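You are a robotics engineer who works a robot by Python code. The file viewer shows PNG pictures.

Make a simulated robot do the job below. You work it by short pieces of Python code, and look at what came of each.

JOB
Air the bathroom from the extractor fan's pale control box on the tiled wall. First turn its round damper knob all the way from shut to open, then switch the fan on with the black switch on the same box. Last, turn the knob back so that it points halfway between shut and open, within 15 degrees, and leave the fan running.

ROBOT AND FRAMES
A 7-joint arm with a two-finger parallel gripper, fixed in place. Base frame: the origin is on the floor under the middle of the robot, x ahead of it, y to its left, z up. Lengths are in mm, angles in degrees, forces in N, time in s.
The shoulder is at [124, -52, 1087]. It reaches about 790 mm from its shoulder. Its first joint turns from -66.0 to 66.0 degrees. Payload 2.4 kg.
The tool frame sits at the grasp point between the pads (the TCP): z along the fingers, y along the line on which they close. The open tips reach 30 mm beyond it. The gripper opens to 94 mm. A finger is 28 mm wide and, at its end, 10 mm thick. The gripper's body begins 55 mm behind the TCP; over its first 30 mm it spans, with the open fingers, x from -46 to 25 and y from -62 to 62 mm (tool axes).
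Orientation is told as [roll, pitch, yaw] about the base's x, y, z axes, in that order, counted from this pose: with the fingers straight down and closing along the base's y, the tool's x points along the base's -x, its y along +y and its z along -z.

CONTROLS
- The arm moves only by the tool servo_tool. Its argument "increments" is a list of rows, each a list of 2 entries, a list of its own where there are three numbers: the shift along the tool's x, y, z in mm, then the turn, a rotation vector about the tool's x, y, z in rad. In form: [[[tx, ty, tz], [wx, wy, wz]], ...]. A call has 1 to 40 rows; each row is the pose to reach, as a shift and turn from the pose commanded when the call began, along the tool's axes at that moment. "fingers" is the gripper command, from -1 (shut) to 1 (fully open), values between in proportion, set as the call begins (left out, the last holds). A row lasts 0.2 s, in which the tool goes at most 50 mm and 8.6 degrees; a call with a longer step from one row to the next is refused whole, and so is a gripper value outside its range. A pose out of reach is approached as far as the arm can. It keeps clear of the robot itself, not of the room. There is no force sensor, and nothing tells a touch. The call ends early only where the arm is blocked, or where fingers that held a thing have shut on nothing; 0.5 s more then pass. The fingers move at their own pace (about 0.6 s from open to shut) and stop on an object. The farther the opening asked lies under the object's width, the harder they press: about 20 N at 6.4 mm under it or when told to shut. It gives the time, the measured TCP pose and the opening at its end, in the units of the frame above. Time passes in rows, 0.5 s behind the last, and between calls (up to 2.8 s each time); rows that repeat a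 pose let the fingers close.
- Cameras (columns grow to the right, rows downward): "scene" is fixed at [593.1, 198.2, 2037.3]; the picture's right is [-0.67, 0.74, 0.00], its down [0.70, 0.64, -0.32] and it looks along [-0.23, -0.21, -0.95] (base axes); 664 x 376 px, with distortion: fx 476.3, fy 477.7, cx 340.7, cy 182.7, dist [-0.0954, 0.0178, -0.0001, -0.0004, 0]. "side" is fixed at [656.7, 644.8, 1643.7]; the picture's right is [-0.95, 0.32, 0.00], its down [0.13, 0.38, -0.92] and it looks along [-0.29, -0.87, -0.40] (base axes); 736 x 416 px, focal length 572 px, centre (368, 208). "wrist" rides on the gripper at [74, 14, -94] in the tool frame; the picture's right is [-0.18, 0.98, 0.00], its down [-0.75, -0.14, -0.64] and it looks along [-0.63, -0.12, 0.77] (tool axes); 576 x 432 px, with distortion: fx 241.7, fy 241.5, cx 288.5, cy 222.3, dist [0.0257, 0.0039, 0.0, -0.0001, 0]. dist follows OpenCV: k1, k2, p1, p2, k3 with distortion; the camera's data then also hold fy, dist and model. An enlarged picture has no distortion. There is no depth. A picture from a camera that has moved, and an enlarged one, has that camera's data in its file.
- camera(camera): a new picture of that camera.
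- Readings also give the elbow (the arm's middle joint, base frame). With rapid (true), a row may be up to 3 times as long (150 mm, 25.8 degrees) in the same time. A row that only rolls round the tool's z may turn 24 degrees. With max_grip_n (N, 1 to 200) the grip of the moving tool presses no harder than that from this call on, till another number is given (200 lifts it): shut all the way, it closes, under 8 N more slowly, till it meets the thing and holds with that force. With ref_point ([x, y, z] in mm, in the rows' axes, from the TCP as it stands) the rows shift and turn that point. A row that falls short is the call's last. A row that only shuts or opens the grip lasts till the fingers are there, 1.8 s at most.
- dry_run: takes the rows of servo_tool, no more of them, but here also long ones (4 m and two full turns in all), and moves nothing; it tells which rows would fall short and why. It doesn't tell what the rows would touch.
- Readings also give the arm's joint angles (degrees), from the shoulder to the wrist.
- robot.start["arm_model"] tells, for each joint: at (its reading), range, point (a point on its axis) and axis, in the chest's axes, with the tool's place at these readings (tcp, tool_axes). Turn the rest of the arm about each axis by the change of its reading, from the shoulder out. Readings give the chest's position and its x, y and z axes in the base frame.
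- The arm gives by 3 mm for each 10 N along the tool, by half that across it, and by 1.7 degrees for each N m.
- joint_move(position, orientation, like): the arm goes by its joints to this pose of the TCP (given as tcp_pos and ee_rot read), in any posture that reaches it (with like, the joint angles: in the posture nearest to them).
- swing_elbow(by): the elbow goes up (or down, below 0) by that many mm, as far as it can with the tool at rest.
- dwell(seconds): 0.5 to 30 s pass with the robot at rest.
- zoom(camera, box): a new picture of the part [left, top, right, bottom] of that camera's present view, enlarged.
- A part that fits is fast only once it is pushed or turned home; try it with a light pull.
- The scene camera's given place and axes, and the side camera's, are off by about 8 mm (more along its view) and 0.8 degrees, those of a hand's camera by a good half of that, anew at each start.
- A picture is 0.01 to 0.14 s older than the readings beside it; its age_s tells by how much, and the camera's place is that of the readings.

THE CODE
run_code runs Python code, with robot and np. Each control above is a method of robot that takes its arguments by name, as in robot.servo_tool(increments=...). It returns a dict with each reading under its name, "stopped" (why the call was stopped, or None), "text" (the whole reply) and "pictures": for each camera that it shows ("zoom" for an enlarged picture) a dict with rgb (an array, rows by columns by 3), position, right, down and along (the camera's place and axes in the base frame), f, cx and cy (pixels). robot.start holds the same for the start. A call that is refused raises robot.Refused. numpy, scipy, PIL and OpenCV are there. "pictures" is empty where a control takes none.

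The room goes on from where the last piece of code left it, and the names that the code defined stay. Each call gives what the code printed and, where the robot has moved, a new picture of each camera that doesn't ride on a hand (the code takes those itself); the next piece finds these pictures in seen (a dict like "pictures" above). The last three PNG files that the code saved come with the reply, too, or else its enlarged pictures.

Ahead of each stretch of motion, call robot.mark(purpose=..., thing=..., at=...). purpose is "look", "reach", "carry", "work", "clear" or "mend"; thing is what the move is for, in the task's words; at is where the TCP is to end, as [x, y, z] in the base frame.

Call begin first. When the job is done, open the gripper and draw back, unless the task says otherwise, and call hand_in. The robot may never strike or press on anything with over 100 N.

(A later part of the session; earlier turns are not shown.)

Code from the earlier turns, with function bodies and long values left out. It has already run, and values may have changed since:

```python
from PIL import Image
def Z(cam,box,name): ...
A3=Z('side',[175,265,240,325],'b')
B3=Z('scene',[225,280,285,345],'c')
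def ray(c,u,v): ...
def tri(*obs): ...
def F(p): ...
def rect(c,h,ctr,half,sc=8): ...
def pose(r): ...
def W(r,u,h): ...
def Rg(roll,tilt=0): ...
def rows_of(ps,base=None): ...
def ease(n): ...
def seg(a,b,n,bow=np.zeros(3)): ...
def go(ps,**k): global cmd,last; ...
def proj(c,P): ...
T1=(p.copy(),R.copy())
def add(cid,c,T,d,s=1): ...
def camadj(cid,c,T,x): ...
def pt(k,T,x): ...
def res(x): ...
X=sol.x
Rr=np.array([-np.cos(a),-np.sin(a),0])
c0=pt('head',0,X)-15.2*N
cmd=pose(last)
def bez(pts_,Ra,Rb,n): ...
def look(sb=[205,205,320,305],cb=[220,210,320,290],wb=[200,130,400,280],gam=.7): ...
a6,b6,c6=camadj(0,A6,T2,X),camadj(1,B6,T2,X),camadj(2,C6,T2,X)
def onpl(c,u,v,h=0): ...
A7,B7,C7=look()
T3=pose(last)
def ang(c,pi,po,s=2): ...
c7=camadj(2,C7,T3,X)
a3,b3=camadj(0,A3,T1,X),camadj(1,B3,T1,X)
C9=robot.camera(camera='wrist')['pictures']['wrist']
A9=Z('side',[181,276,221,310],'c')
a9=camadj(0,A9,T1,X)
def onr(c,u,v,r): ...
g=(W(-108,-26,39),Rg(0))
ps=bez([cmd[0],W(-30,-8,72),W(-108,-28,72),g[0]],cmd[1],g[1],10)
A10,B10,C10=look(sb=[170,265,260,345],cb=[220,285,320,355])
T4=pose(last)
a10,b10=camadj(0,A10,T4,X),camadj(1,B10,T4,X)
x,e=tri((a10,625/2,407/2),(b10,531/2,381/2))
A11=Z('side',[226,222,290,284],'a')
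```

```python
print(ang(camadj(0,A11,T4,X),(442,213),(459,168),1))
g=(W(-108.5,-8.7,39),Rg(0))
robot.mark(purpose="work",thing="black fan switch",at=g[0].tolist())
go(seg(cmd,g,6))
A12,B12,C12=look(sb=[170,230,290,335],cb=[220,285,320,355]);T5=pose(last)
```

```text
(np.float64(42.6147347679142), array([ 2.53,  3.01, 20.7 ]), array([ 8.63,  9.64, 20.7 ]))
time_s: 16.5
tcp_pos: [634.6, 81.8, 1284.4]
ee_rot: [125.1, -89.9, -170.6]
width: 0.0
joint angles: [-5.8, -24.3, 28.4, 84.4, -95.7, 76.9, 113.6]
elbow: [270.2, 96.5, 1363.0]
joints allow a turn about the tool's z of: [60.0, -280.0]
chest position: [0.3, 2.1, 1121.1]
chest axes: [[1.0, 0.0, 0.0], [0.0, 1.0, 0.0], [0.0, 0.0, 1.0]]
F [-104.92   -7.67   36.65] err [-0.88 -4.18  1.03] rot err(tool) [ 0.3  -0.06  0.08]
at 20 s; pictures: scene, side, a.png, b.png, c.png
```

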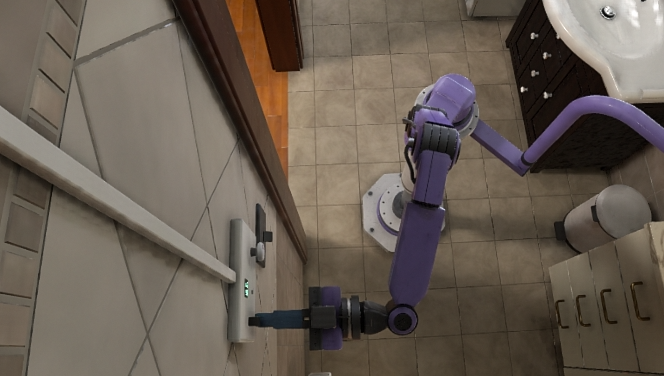

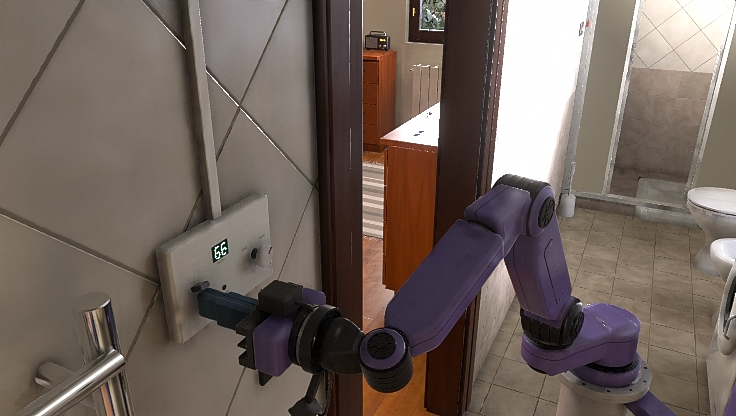

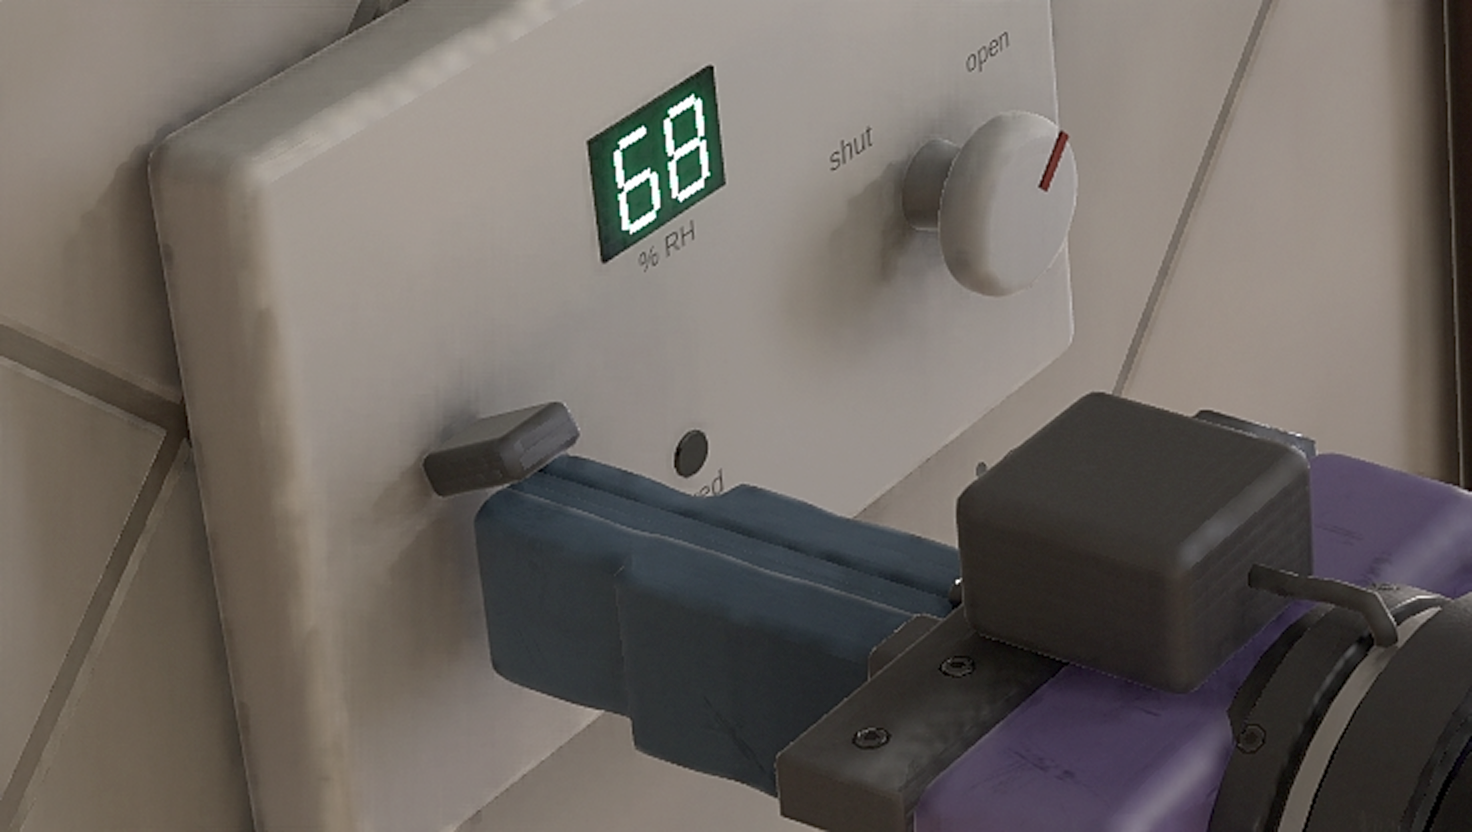

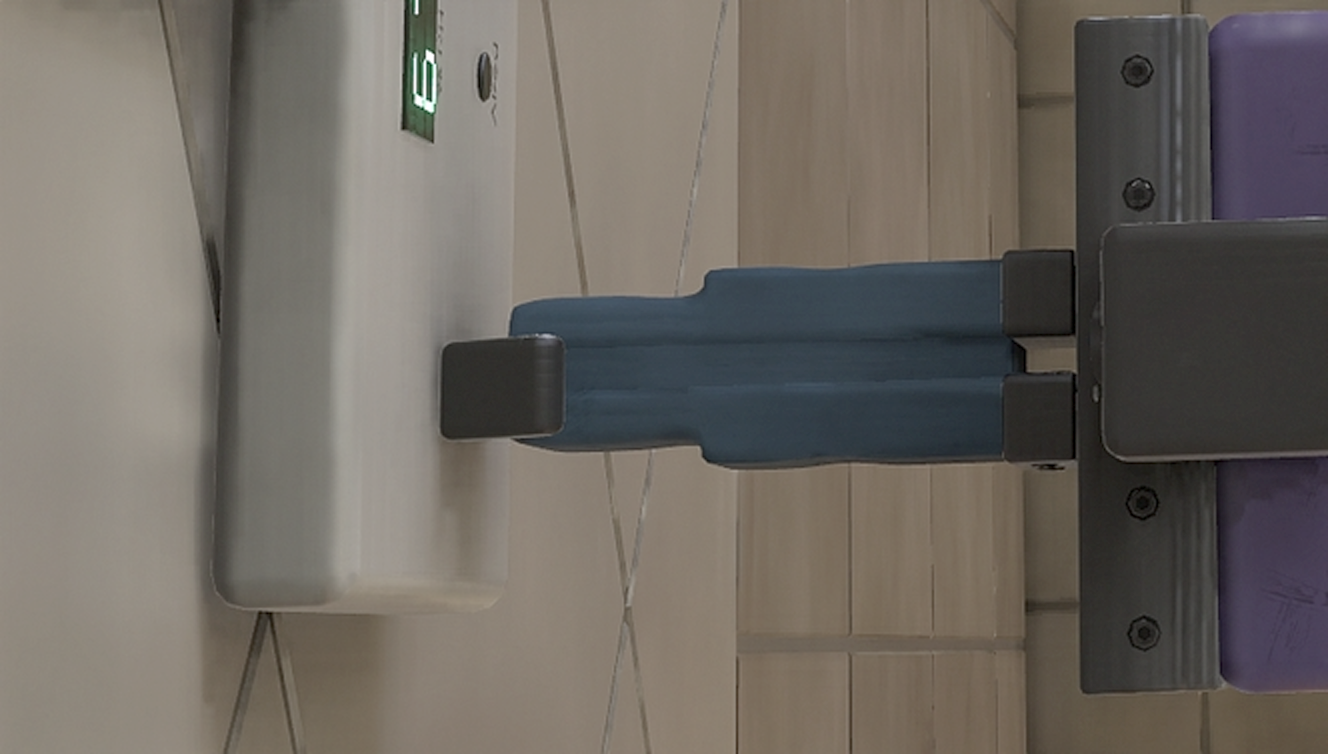

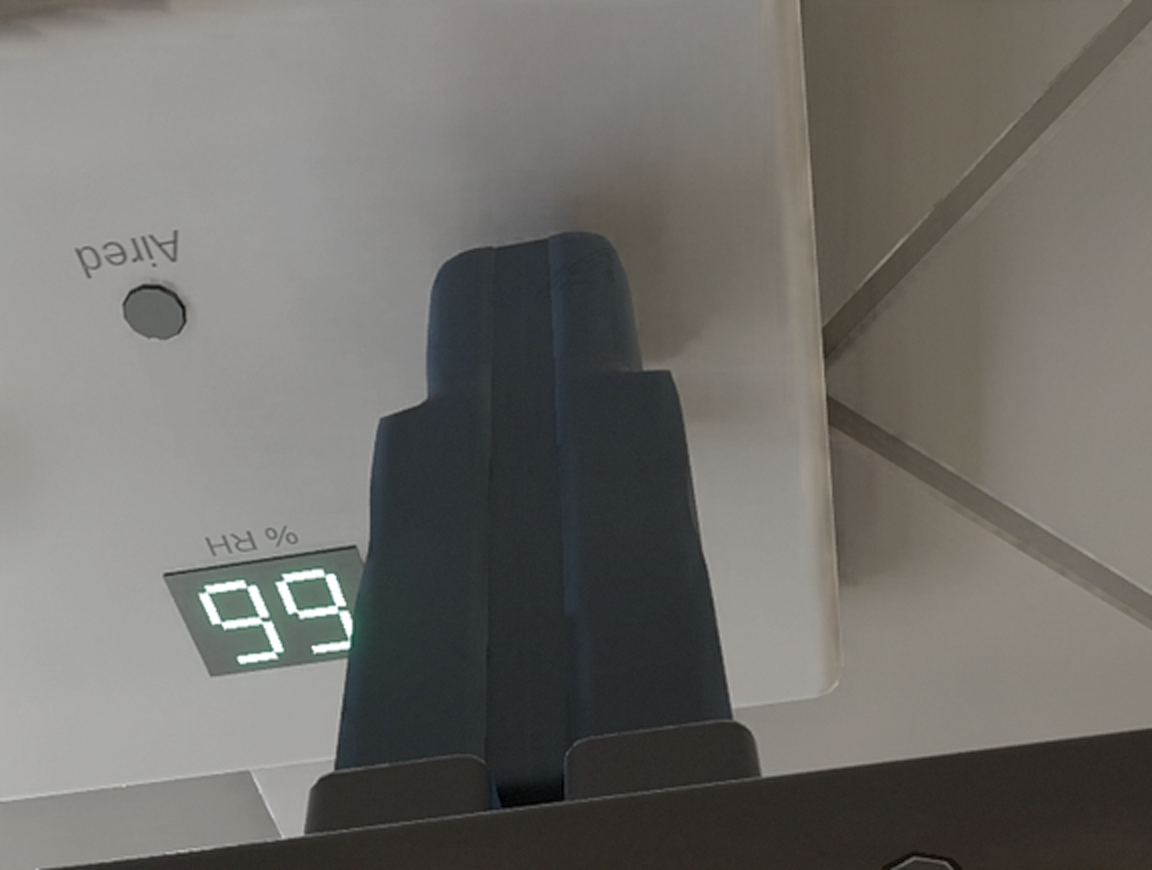

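```python
g=(W(0.3,0,36),Rg(0))
ps=bez([cmd[0],W(-108,-16,75),W(-75,-8,78),W(8,0,88),W(0,0,68),g[0]],cmd[1],g[1],13)
for q,_ in ps:print(F(q))
assert all(F(q)[2]>58 for q,_ in ps if -70<F(q)[0]<-4)
robot.mark(purpose="reach",thing="damper knob",at=g[0].tolist())
go(ps,fingers=0.1)
A13,B13,C13=look(sb=[180,215,310,320]);T6=pose(last)
```

```text
[-107.65  -10.09   46.75]
[-104.26  -11.05   55.14]
[-96.9  -11.15  62.93]
[-84.86 -10.26  69.35]
[-68.73  -8.54  73.92]
[-50.37  -6.38  76.3 ]
[-32.49  -4.21  76.17]
[-17.68  -2.4   73.35]
[-7.5  -1.12 67.94]
[-2.01 -0.4  60.44]
[ 0.   -0.09 51.79]
[ 0.32 -0.01 43.22]
[ 0.3  0.  36. ]
time_s: 23.3
tcp_pos: [559.7, 4.5, 1292.8]
ee_rot: [153.6, -89.8, 160.9]
width: 51.9
joint angles: [1.4, -28.8, 10.2, 109.4, -98.7, 75.3, 120.8]
elbow: [202.3, 32.6, 1400.5]
joints allow a turn about the tool's z of: [50.0, -290.0]
chest position: [0.3, 2.1, 1121.1]
chest axes: [[1.0, 0.0, 0.0], [0.0, 1.0, 0.0], [0.0, 0.0, 1.0]]
F [ 2.69  0.73 34.58] err [-0.7  -2.69  0.73] rot err(tool) [ 0.3  -0.18  0.09]
at 26 s; pictures: scene, side, a.png, b.png, c.png
```

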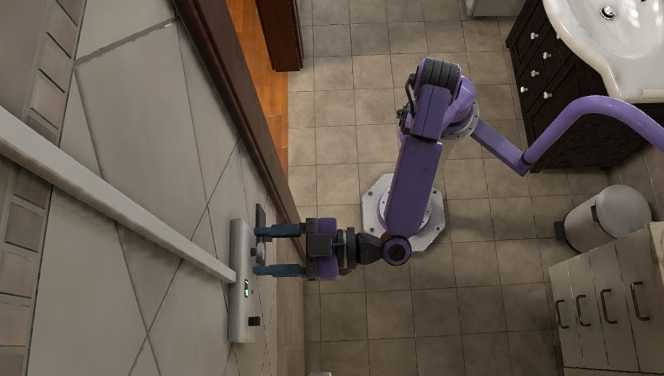

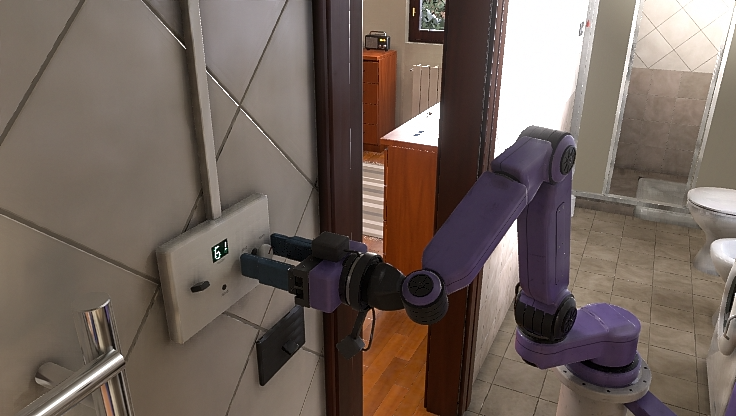

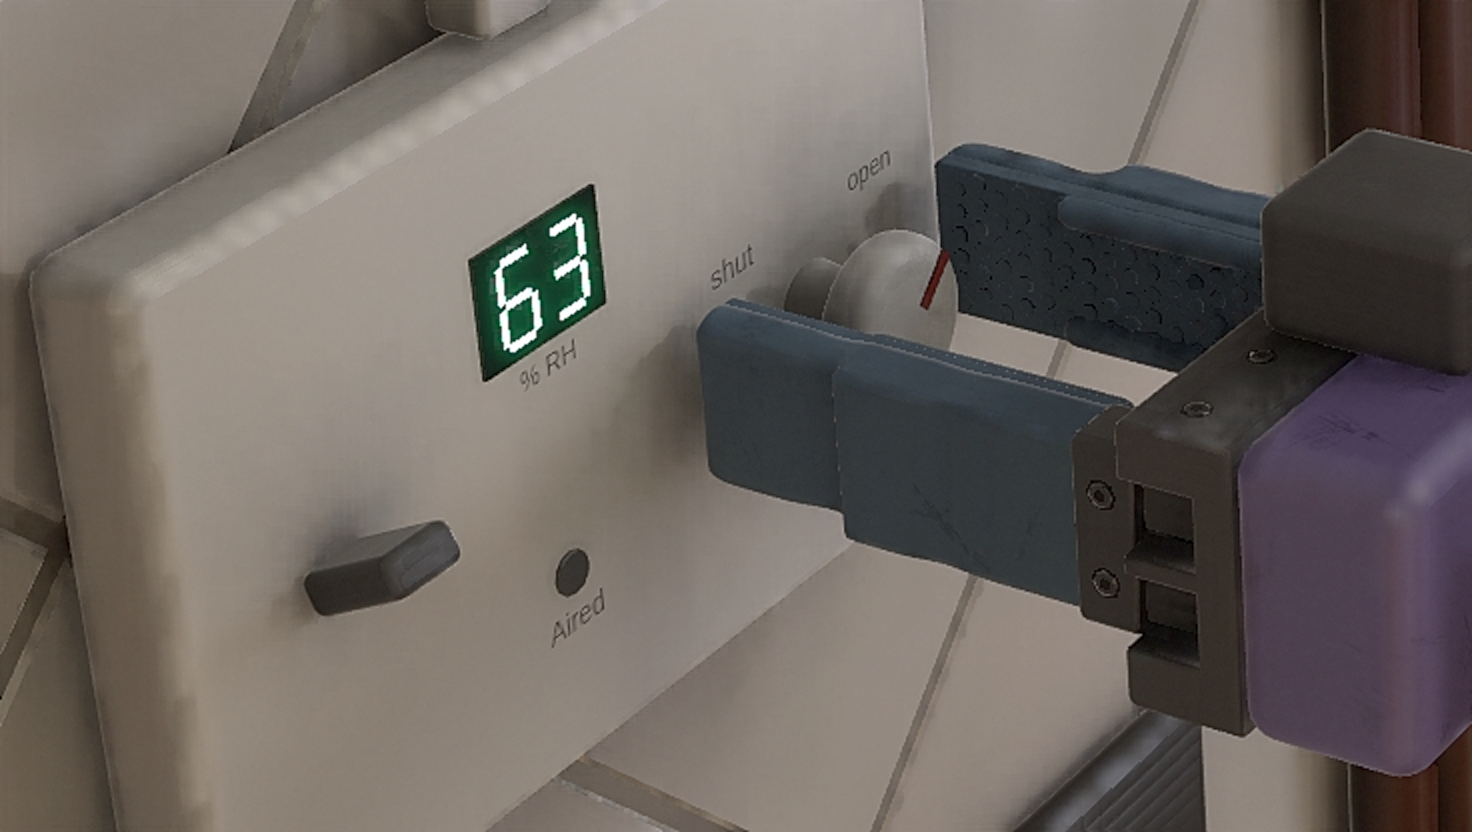

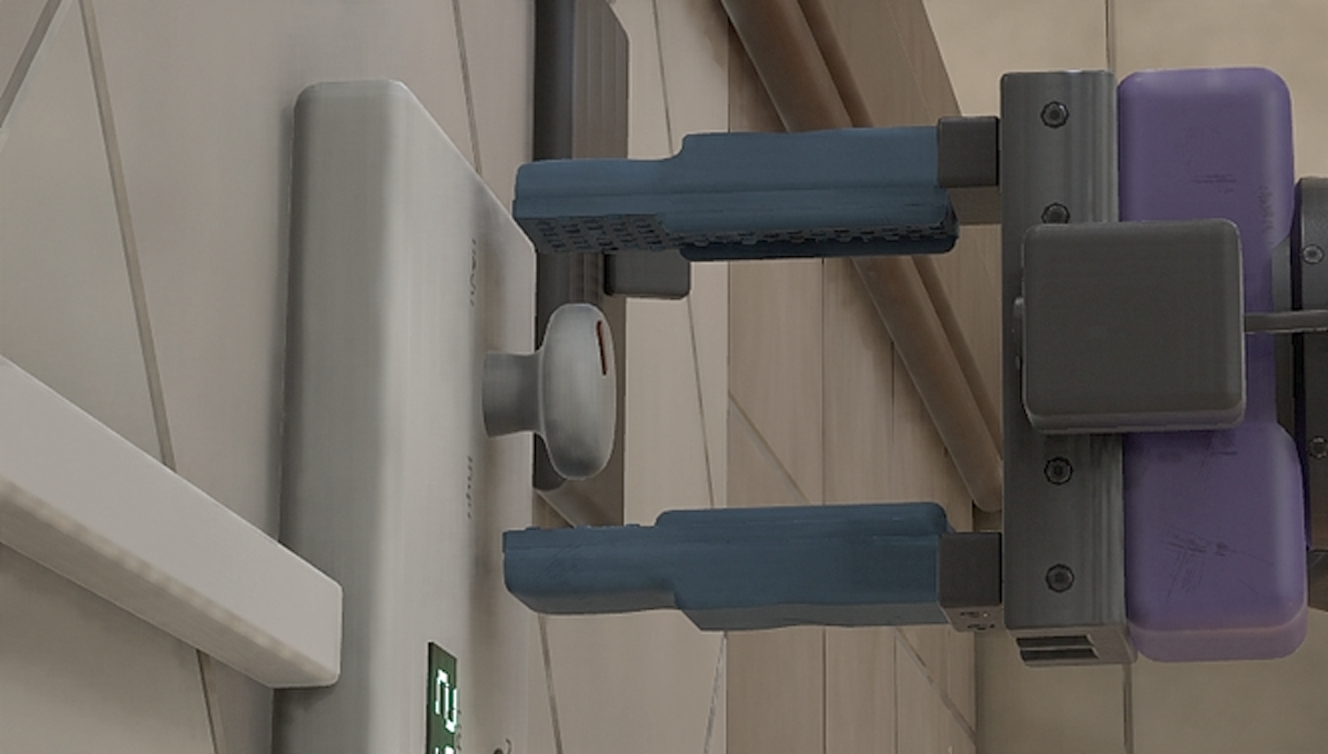

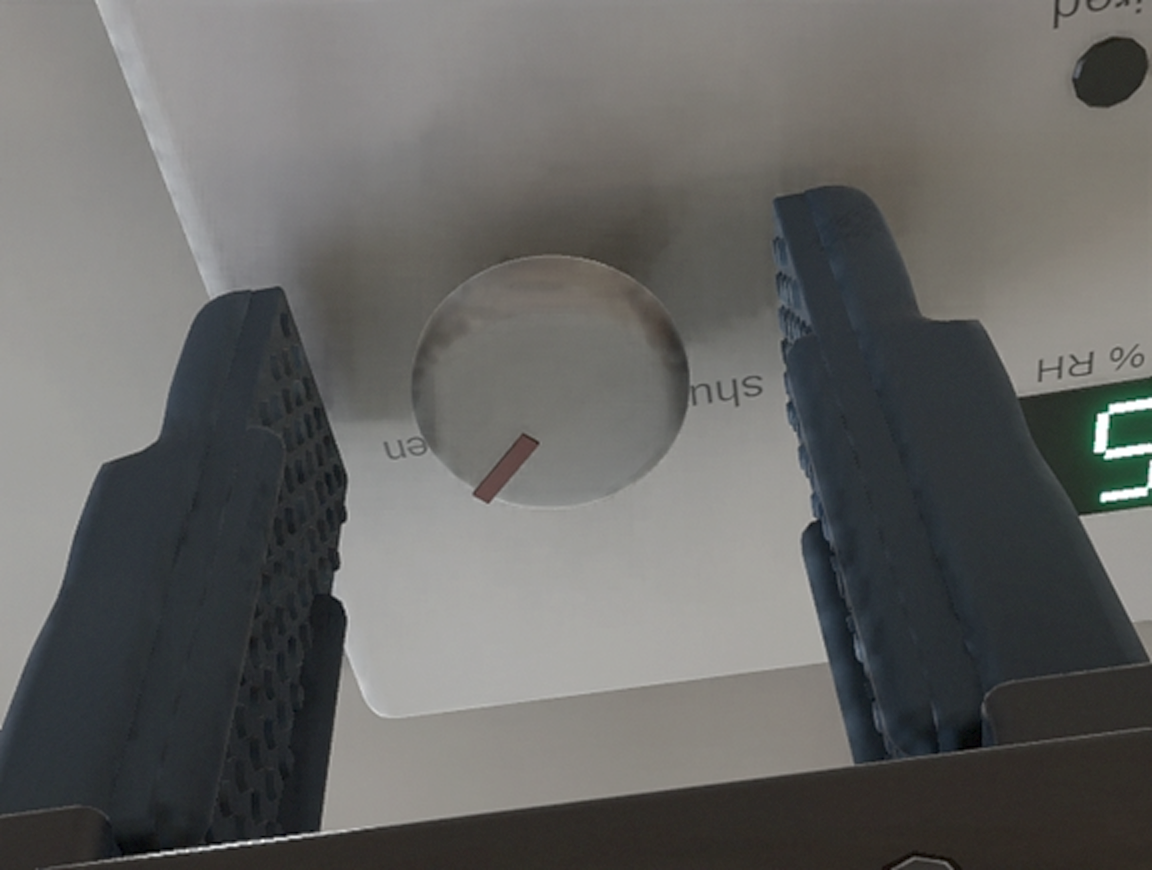

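```python
print(ang(camadj(2,C13,T6,X),(531,438),(481,498)))
robot.mark(purpose="work",thing="damper knob",at=cmd[0].tolist())
go([cmd],fingers=-1,max_grip_n=15)
if 22<last['width']<33:
    go(seg(cmd,(cmd[0],Rg(-45.5)),6))
A14,B14,C14=look(sb=[180,215,310,320]);T7=pose(last)
```

```text
(np.float64(44.62976403204509), array([ 2.48,  2.87, 20.7 ]), array([ 9.11,  9.58, 20.7 ]))
time_s: 28.4
tcp_pos: [560.4, 6.5, 1292.4]
ee_rot: [151.5, -89.9, 163.1]
width: 29.5
joint angles: [1.3, -28.8, 10.1, 109.4, -98.7, 75.3, 120.8]
elbow: [202.3, 32.6, 1400.5]
joints allow a turn about the tool's z of: [50.0, -290.0]
chest position: [0.4, 2.2, 1121.1]
chest axes: [[1.0, 0.0, -0.0001], [0.0, 1.0, -0.0001], [0.0001, 0.0001, 1.0]]
F [ 0.78  0.33 35.51] err [ 0.   -0.69  0.33] rot err(tool) [ 0.2  -0.09  0.05]
time_s: 30.2
tcp_pos: [560.8, 6.8, 1292.1]
ee_rot: [-90.3, -44.6, 45.0]
width: 29.5
joint angles: [-0.3, -26.5, 9.8, 110.0, -99.3, 74.6, 75.7]
elbow: [198.8, 37.1, 1402.9]
joints allow a turn about the tool's z of: [90.0, -250.0]
chest position: [0.4, 2.2, 1121.1]
chest axes: [[1.0, 0.0, -0.0001], [0.0, 1.0, -0.0001], [0.0001, 0.0001, 1.0]]
F [ 0.29  0.03 35.44] err [ 0.4  -0.39  0.03] rot err(tool) [ 0.16 -0.14  0.1 ]
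at 31 s; pictures: scene, side, a.png, b.png, c.png
```

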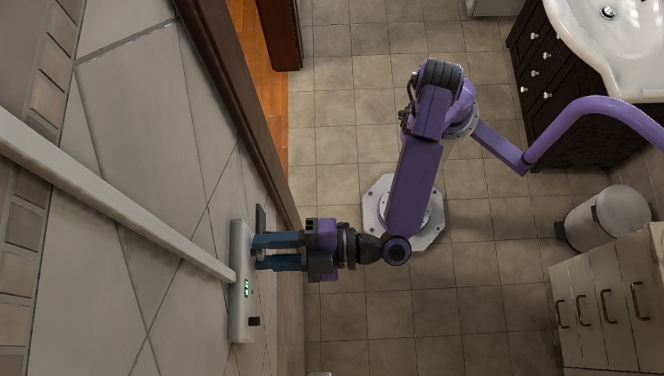

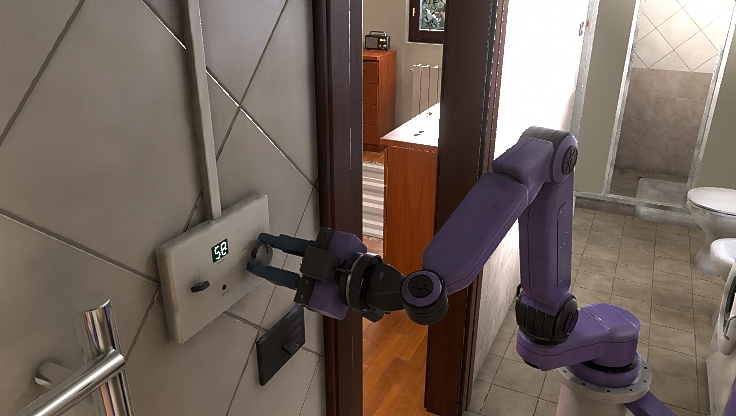

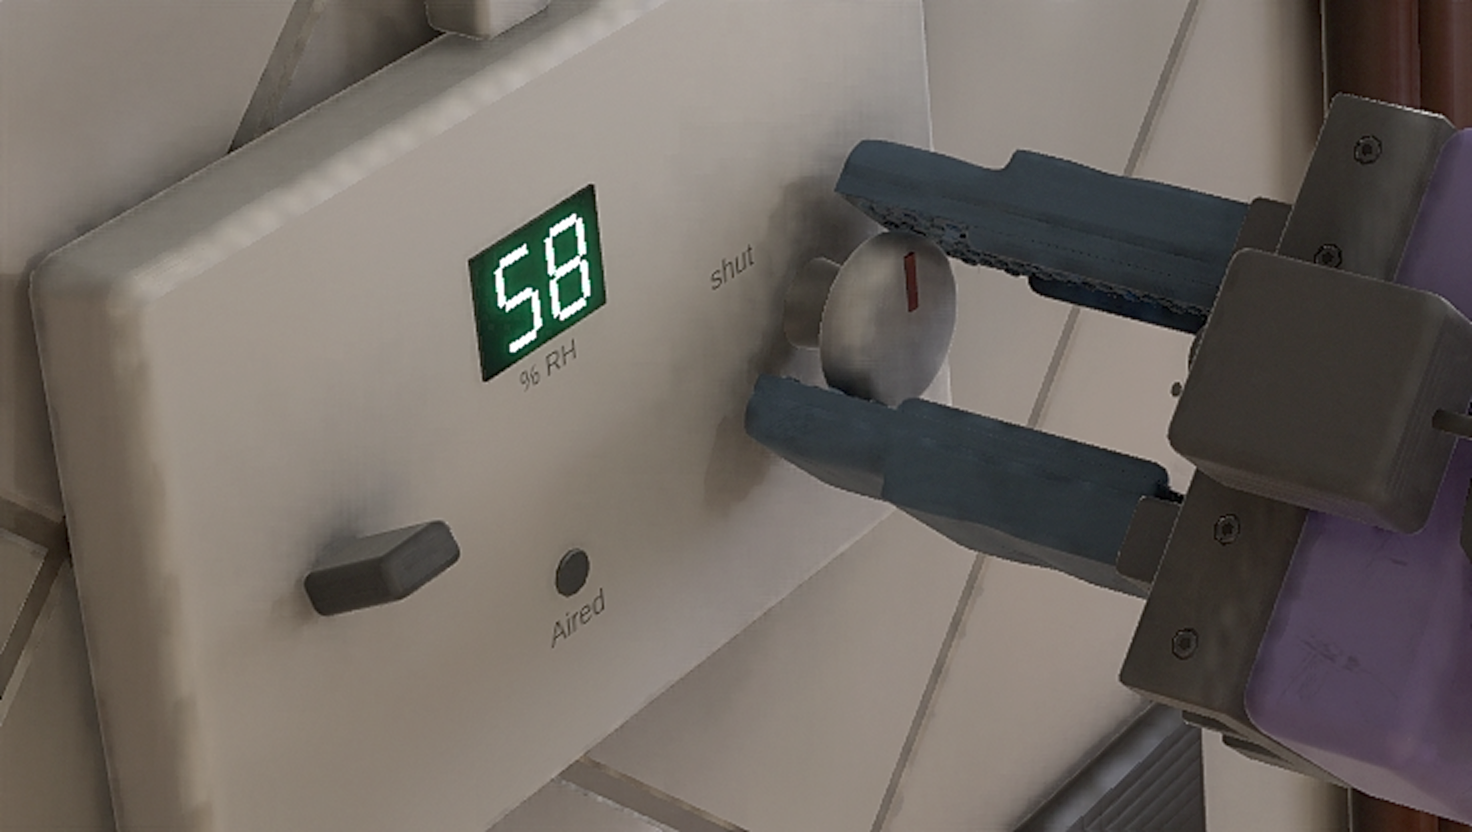

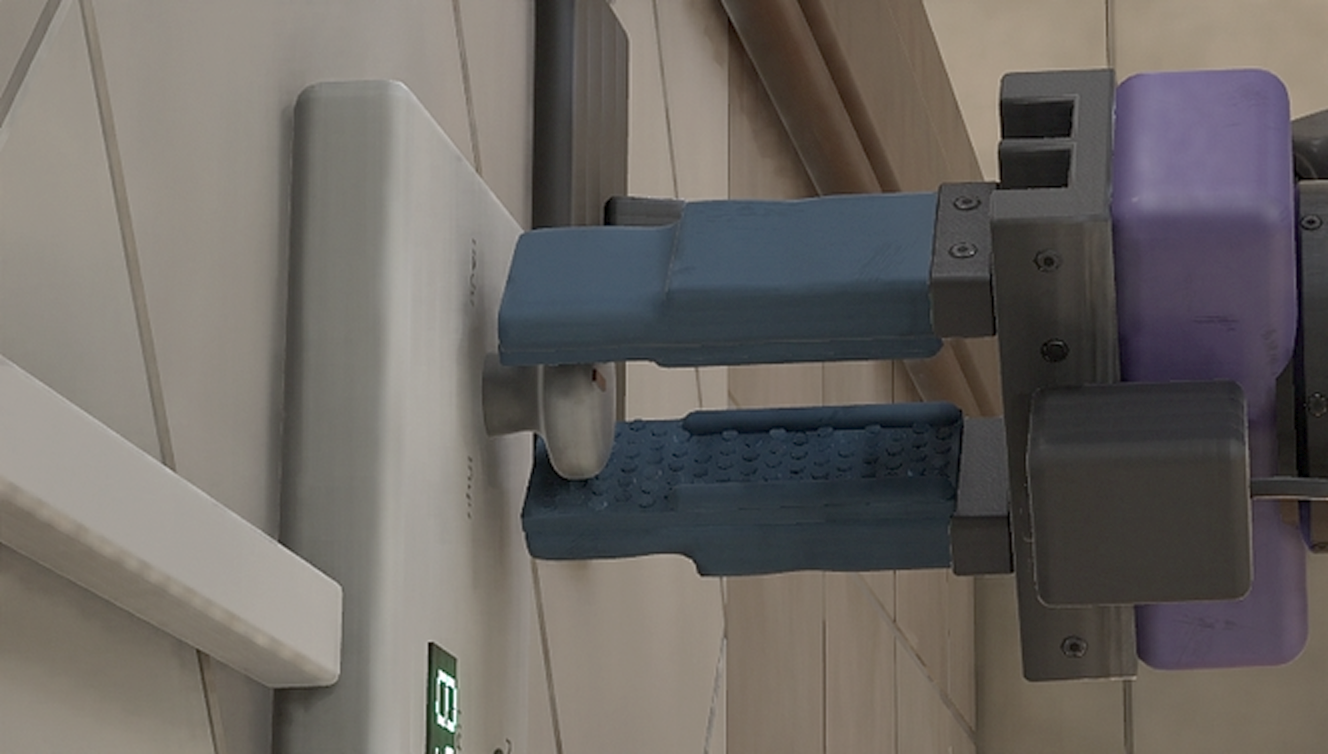

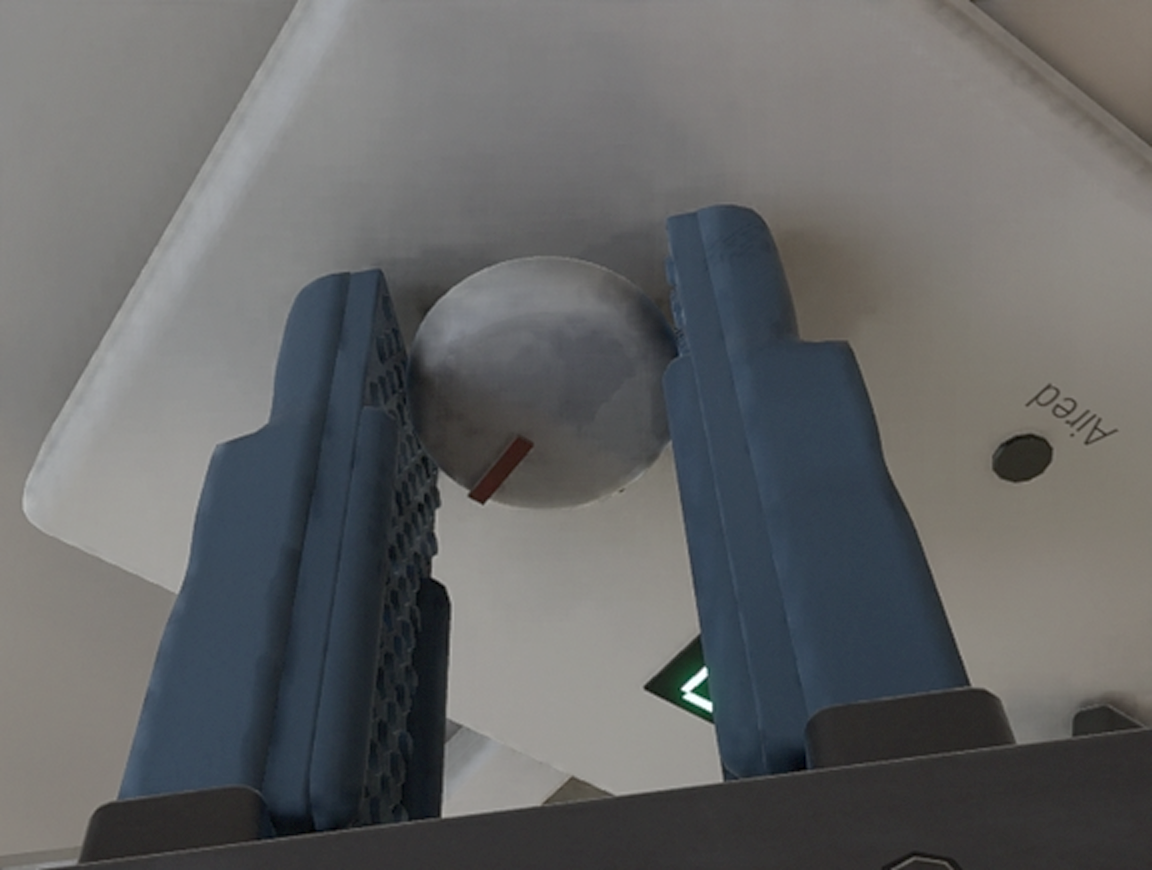

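```python
print(ang(camadj(2,C14,T7,X),(526,440),(476,500)))
g=(W(0,0,135),cmd[1])
robot.mark(purpose="clear",thing="damper knob",at=g[0].tolist())
go([cmd],fingers=1)
go(seg(cmd,g,6))
A15,B15,C15=look(sb=[180,215,310,320],wb=[200,10,400,160]);T8=pose(last)
```

```text
(np.float64(-0.918121280198575), array([ 0.63,  2.47, 20.7 ]), array([ 0.47, 11.98, 20.7 ]))
time_s: 32.6
tcp_pos: [560.8, 5.0, 1293.0]
ee_rot: [-90.5, -44.5, 45.0]
width: 93.8
joint angles: [-0.3, -26.5, 9.8, 110.0, -99.3, 74.9, 75.5]
elbow: [198.8, 37.1, 1402.9]
joints allow a turn about the tool's z of: [90.0, -250.0]
chest position: [0.3, 2.1, 1121.1]
chest axes: [[1.0, 0.0, 0.0], [0.0, 1.0, 0.0], [0.0, 0.0, 1.0]]
F [ 1.56  0.93 34.16] err [ 0.4  -2.19  0.93] rot err(tool) [ 0.36 -0.14  0.  ]
time_s: 34.2
tcp_pos: [492.8, 76.2, 1290.3]
ee_rot: [-90.5, -44.3, 44.8]
width: 93.8
joint angles: [-10.0, -31.3, 4.8, 116.7, -92.0, 87.4, 76.0]
elbow: [168.9, 56.0, 1408.3]
joints allow a turn about the tool's z of: [90.0, -240.0]
chest position: [0.3, 2.1, 1121.1]
chest axes: [[1.0, 0.0, 0.0], [0.0, 1.0, 0.0], [0.0, 0.0, 1.0]]
F [ -0.36  -1.77 132.6 ] err [ 1.95 -1.45 -1.77] rot err(tool) [ 0.5 -0.  -0.2]
at 34 s; pictures: scene, side, a.png, b.png, c.png
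```

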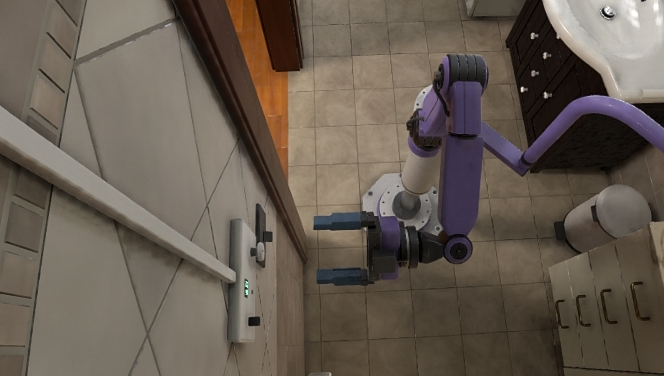

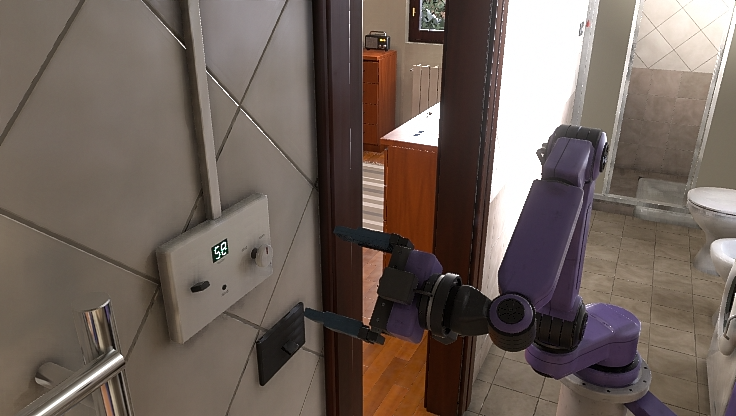

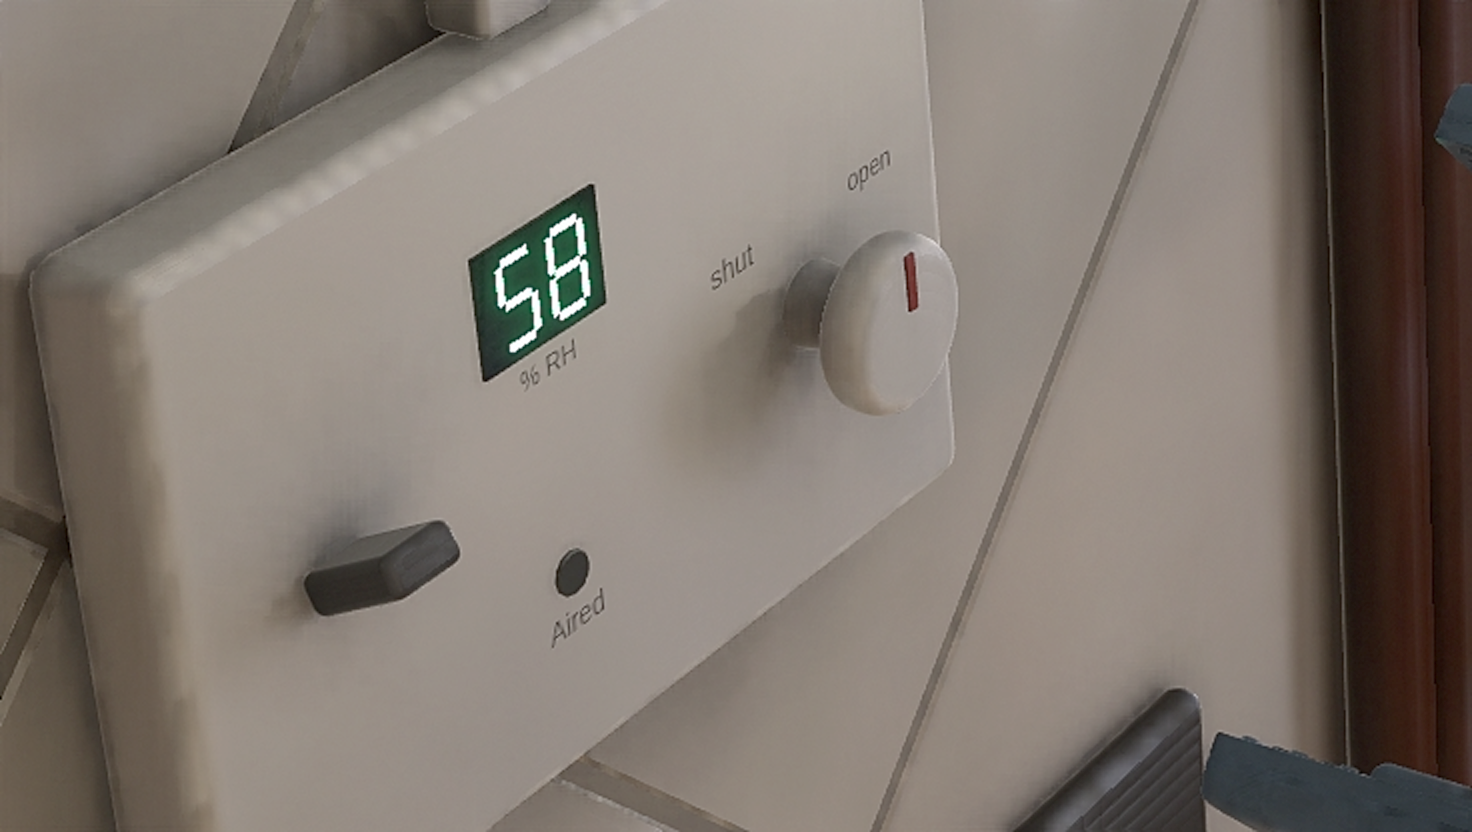

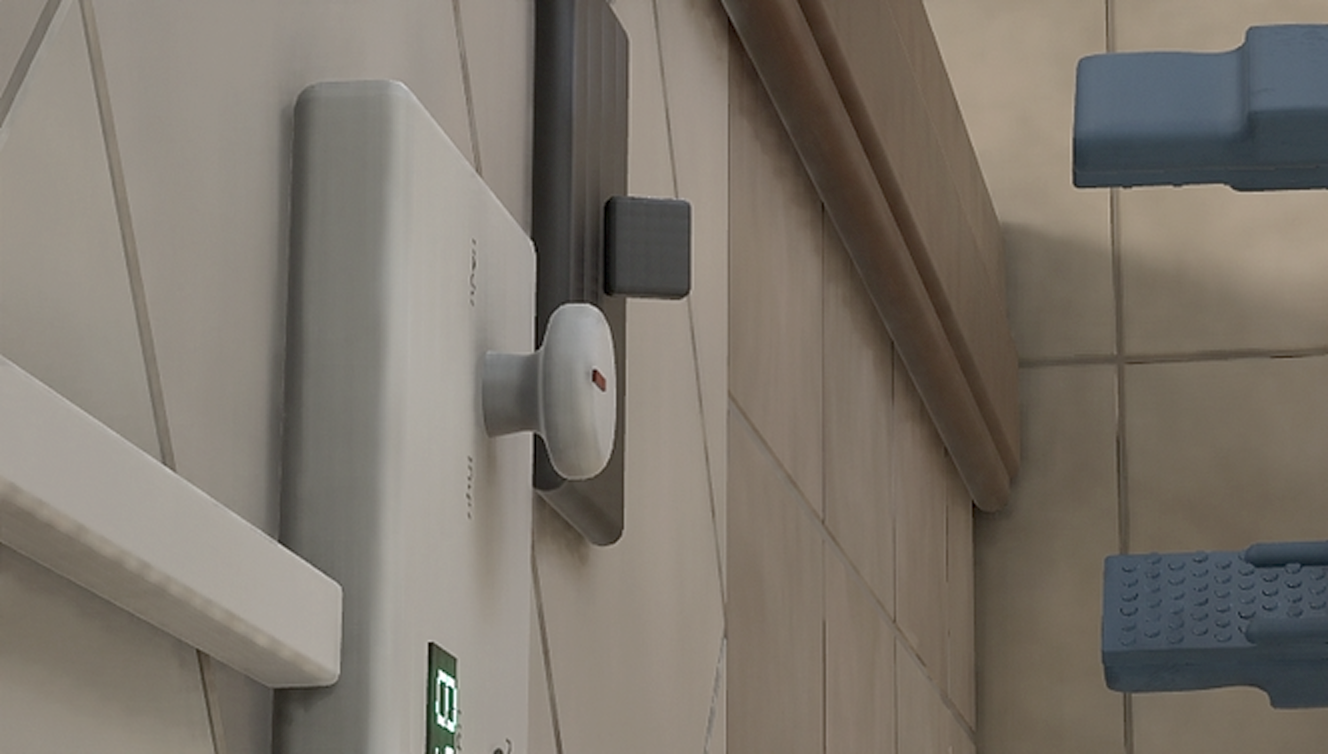

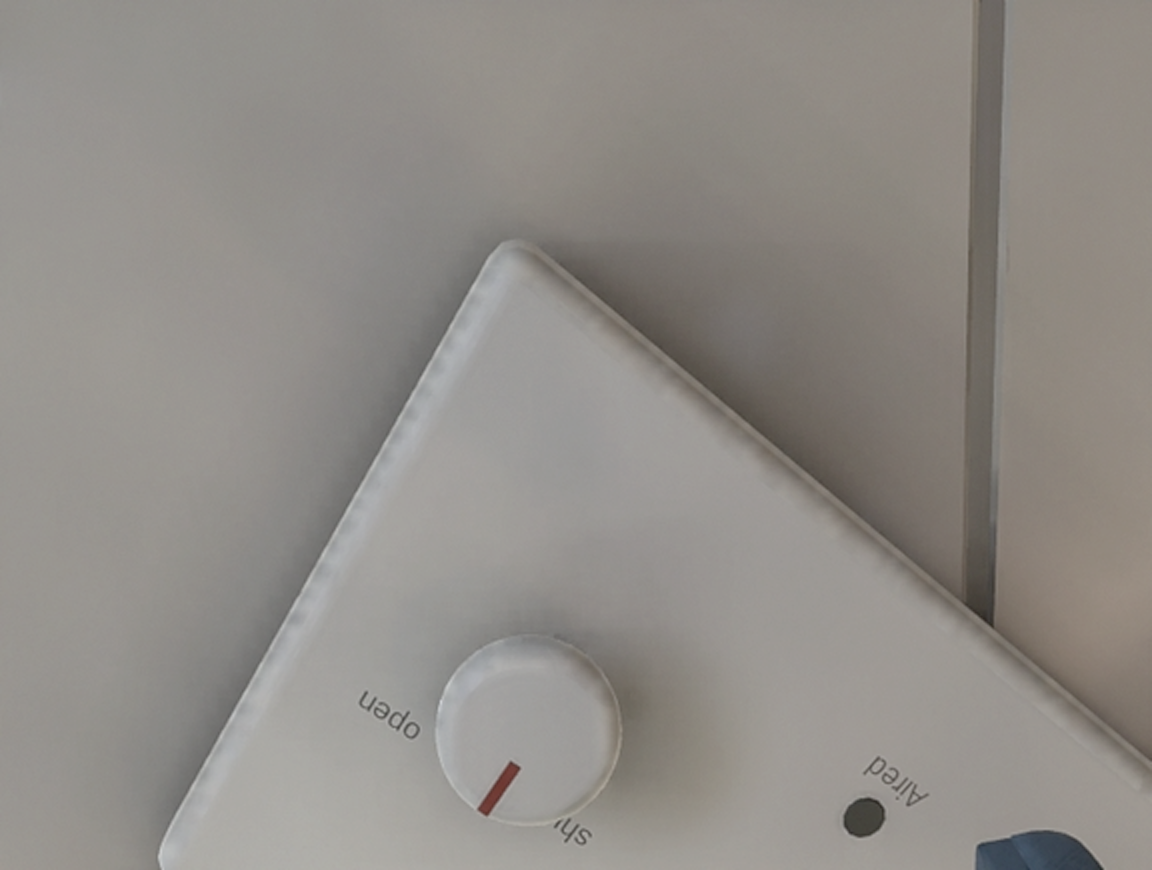

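```python
print(ang(camadj(2,C15,T8,X),(515,764),(482,812))[0], ang(camadj(0,A15,T8,X),(914,309),(910,254))[0])
```

```text
-1.076170296932172 -0.011240166882195118
at 34 s; pictures: none, as the robot has not moved
```

Request:
hand_in()

```text
Handed in.
```

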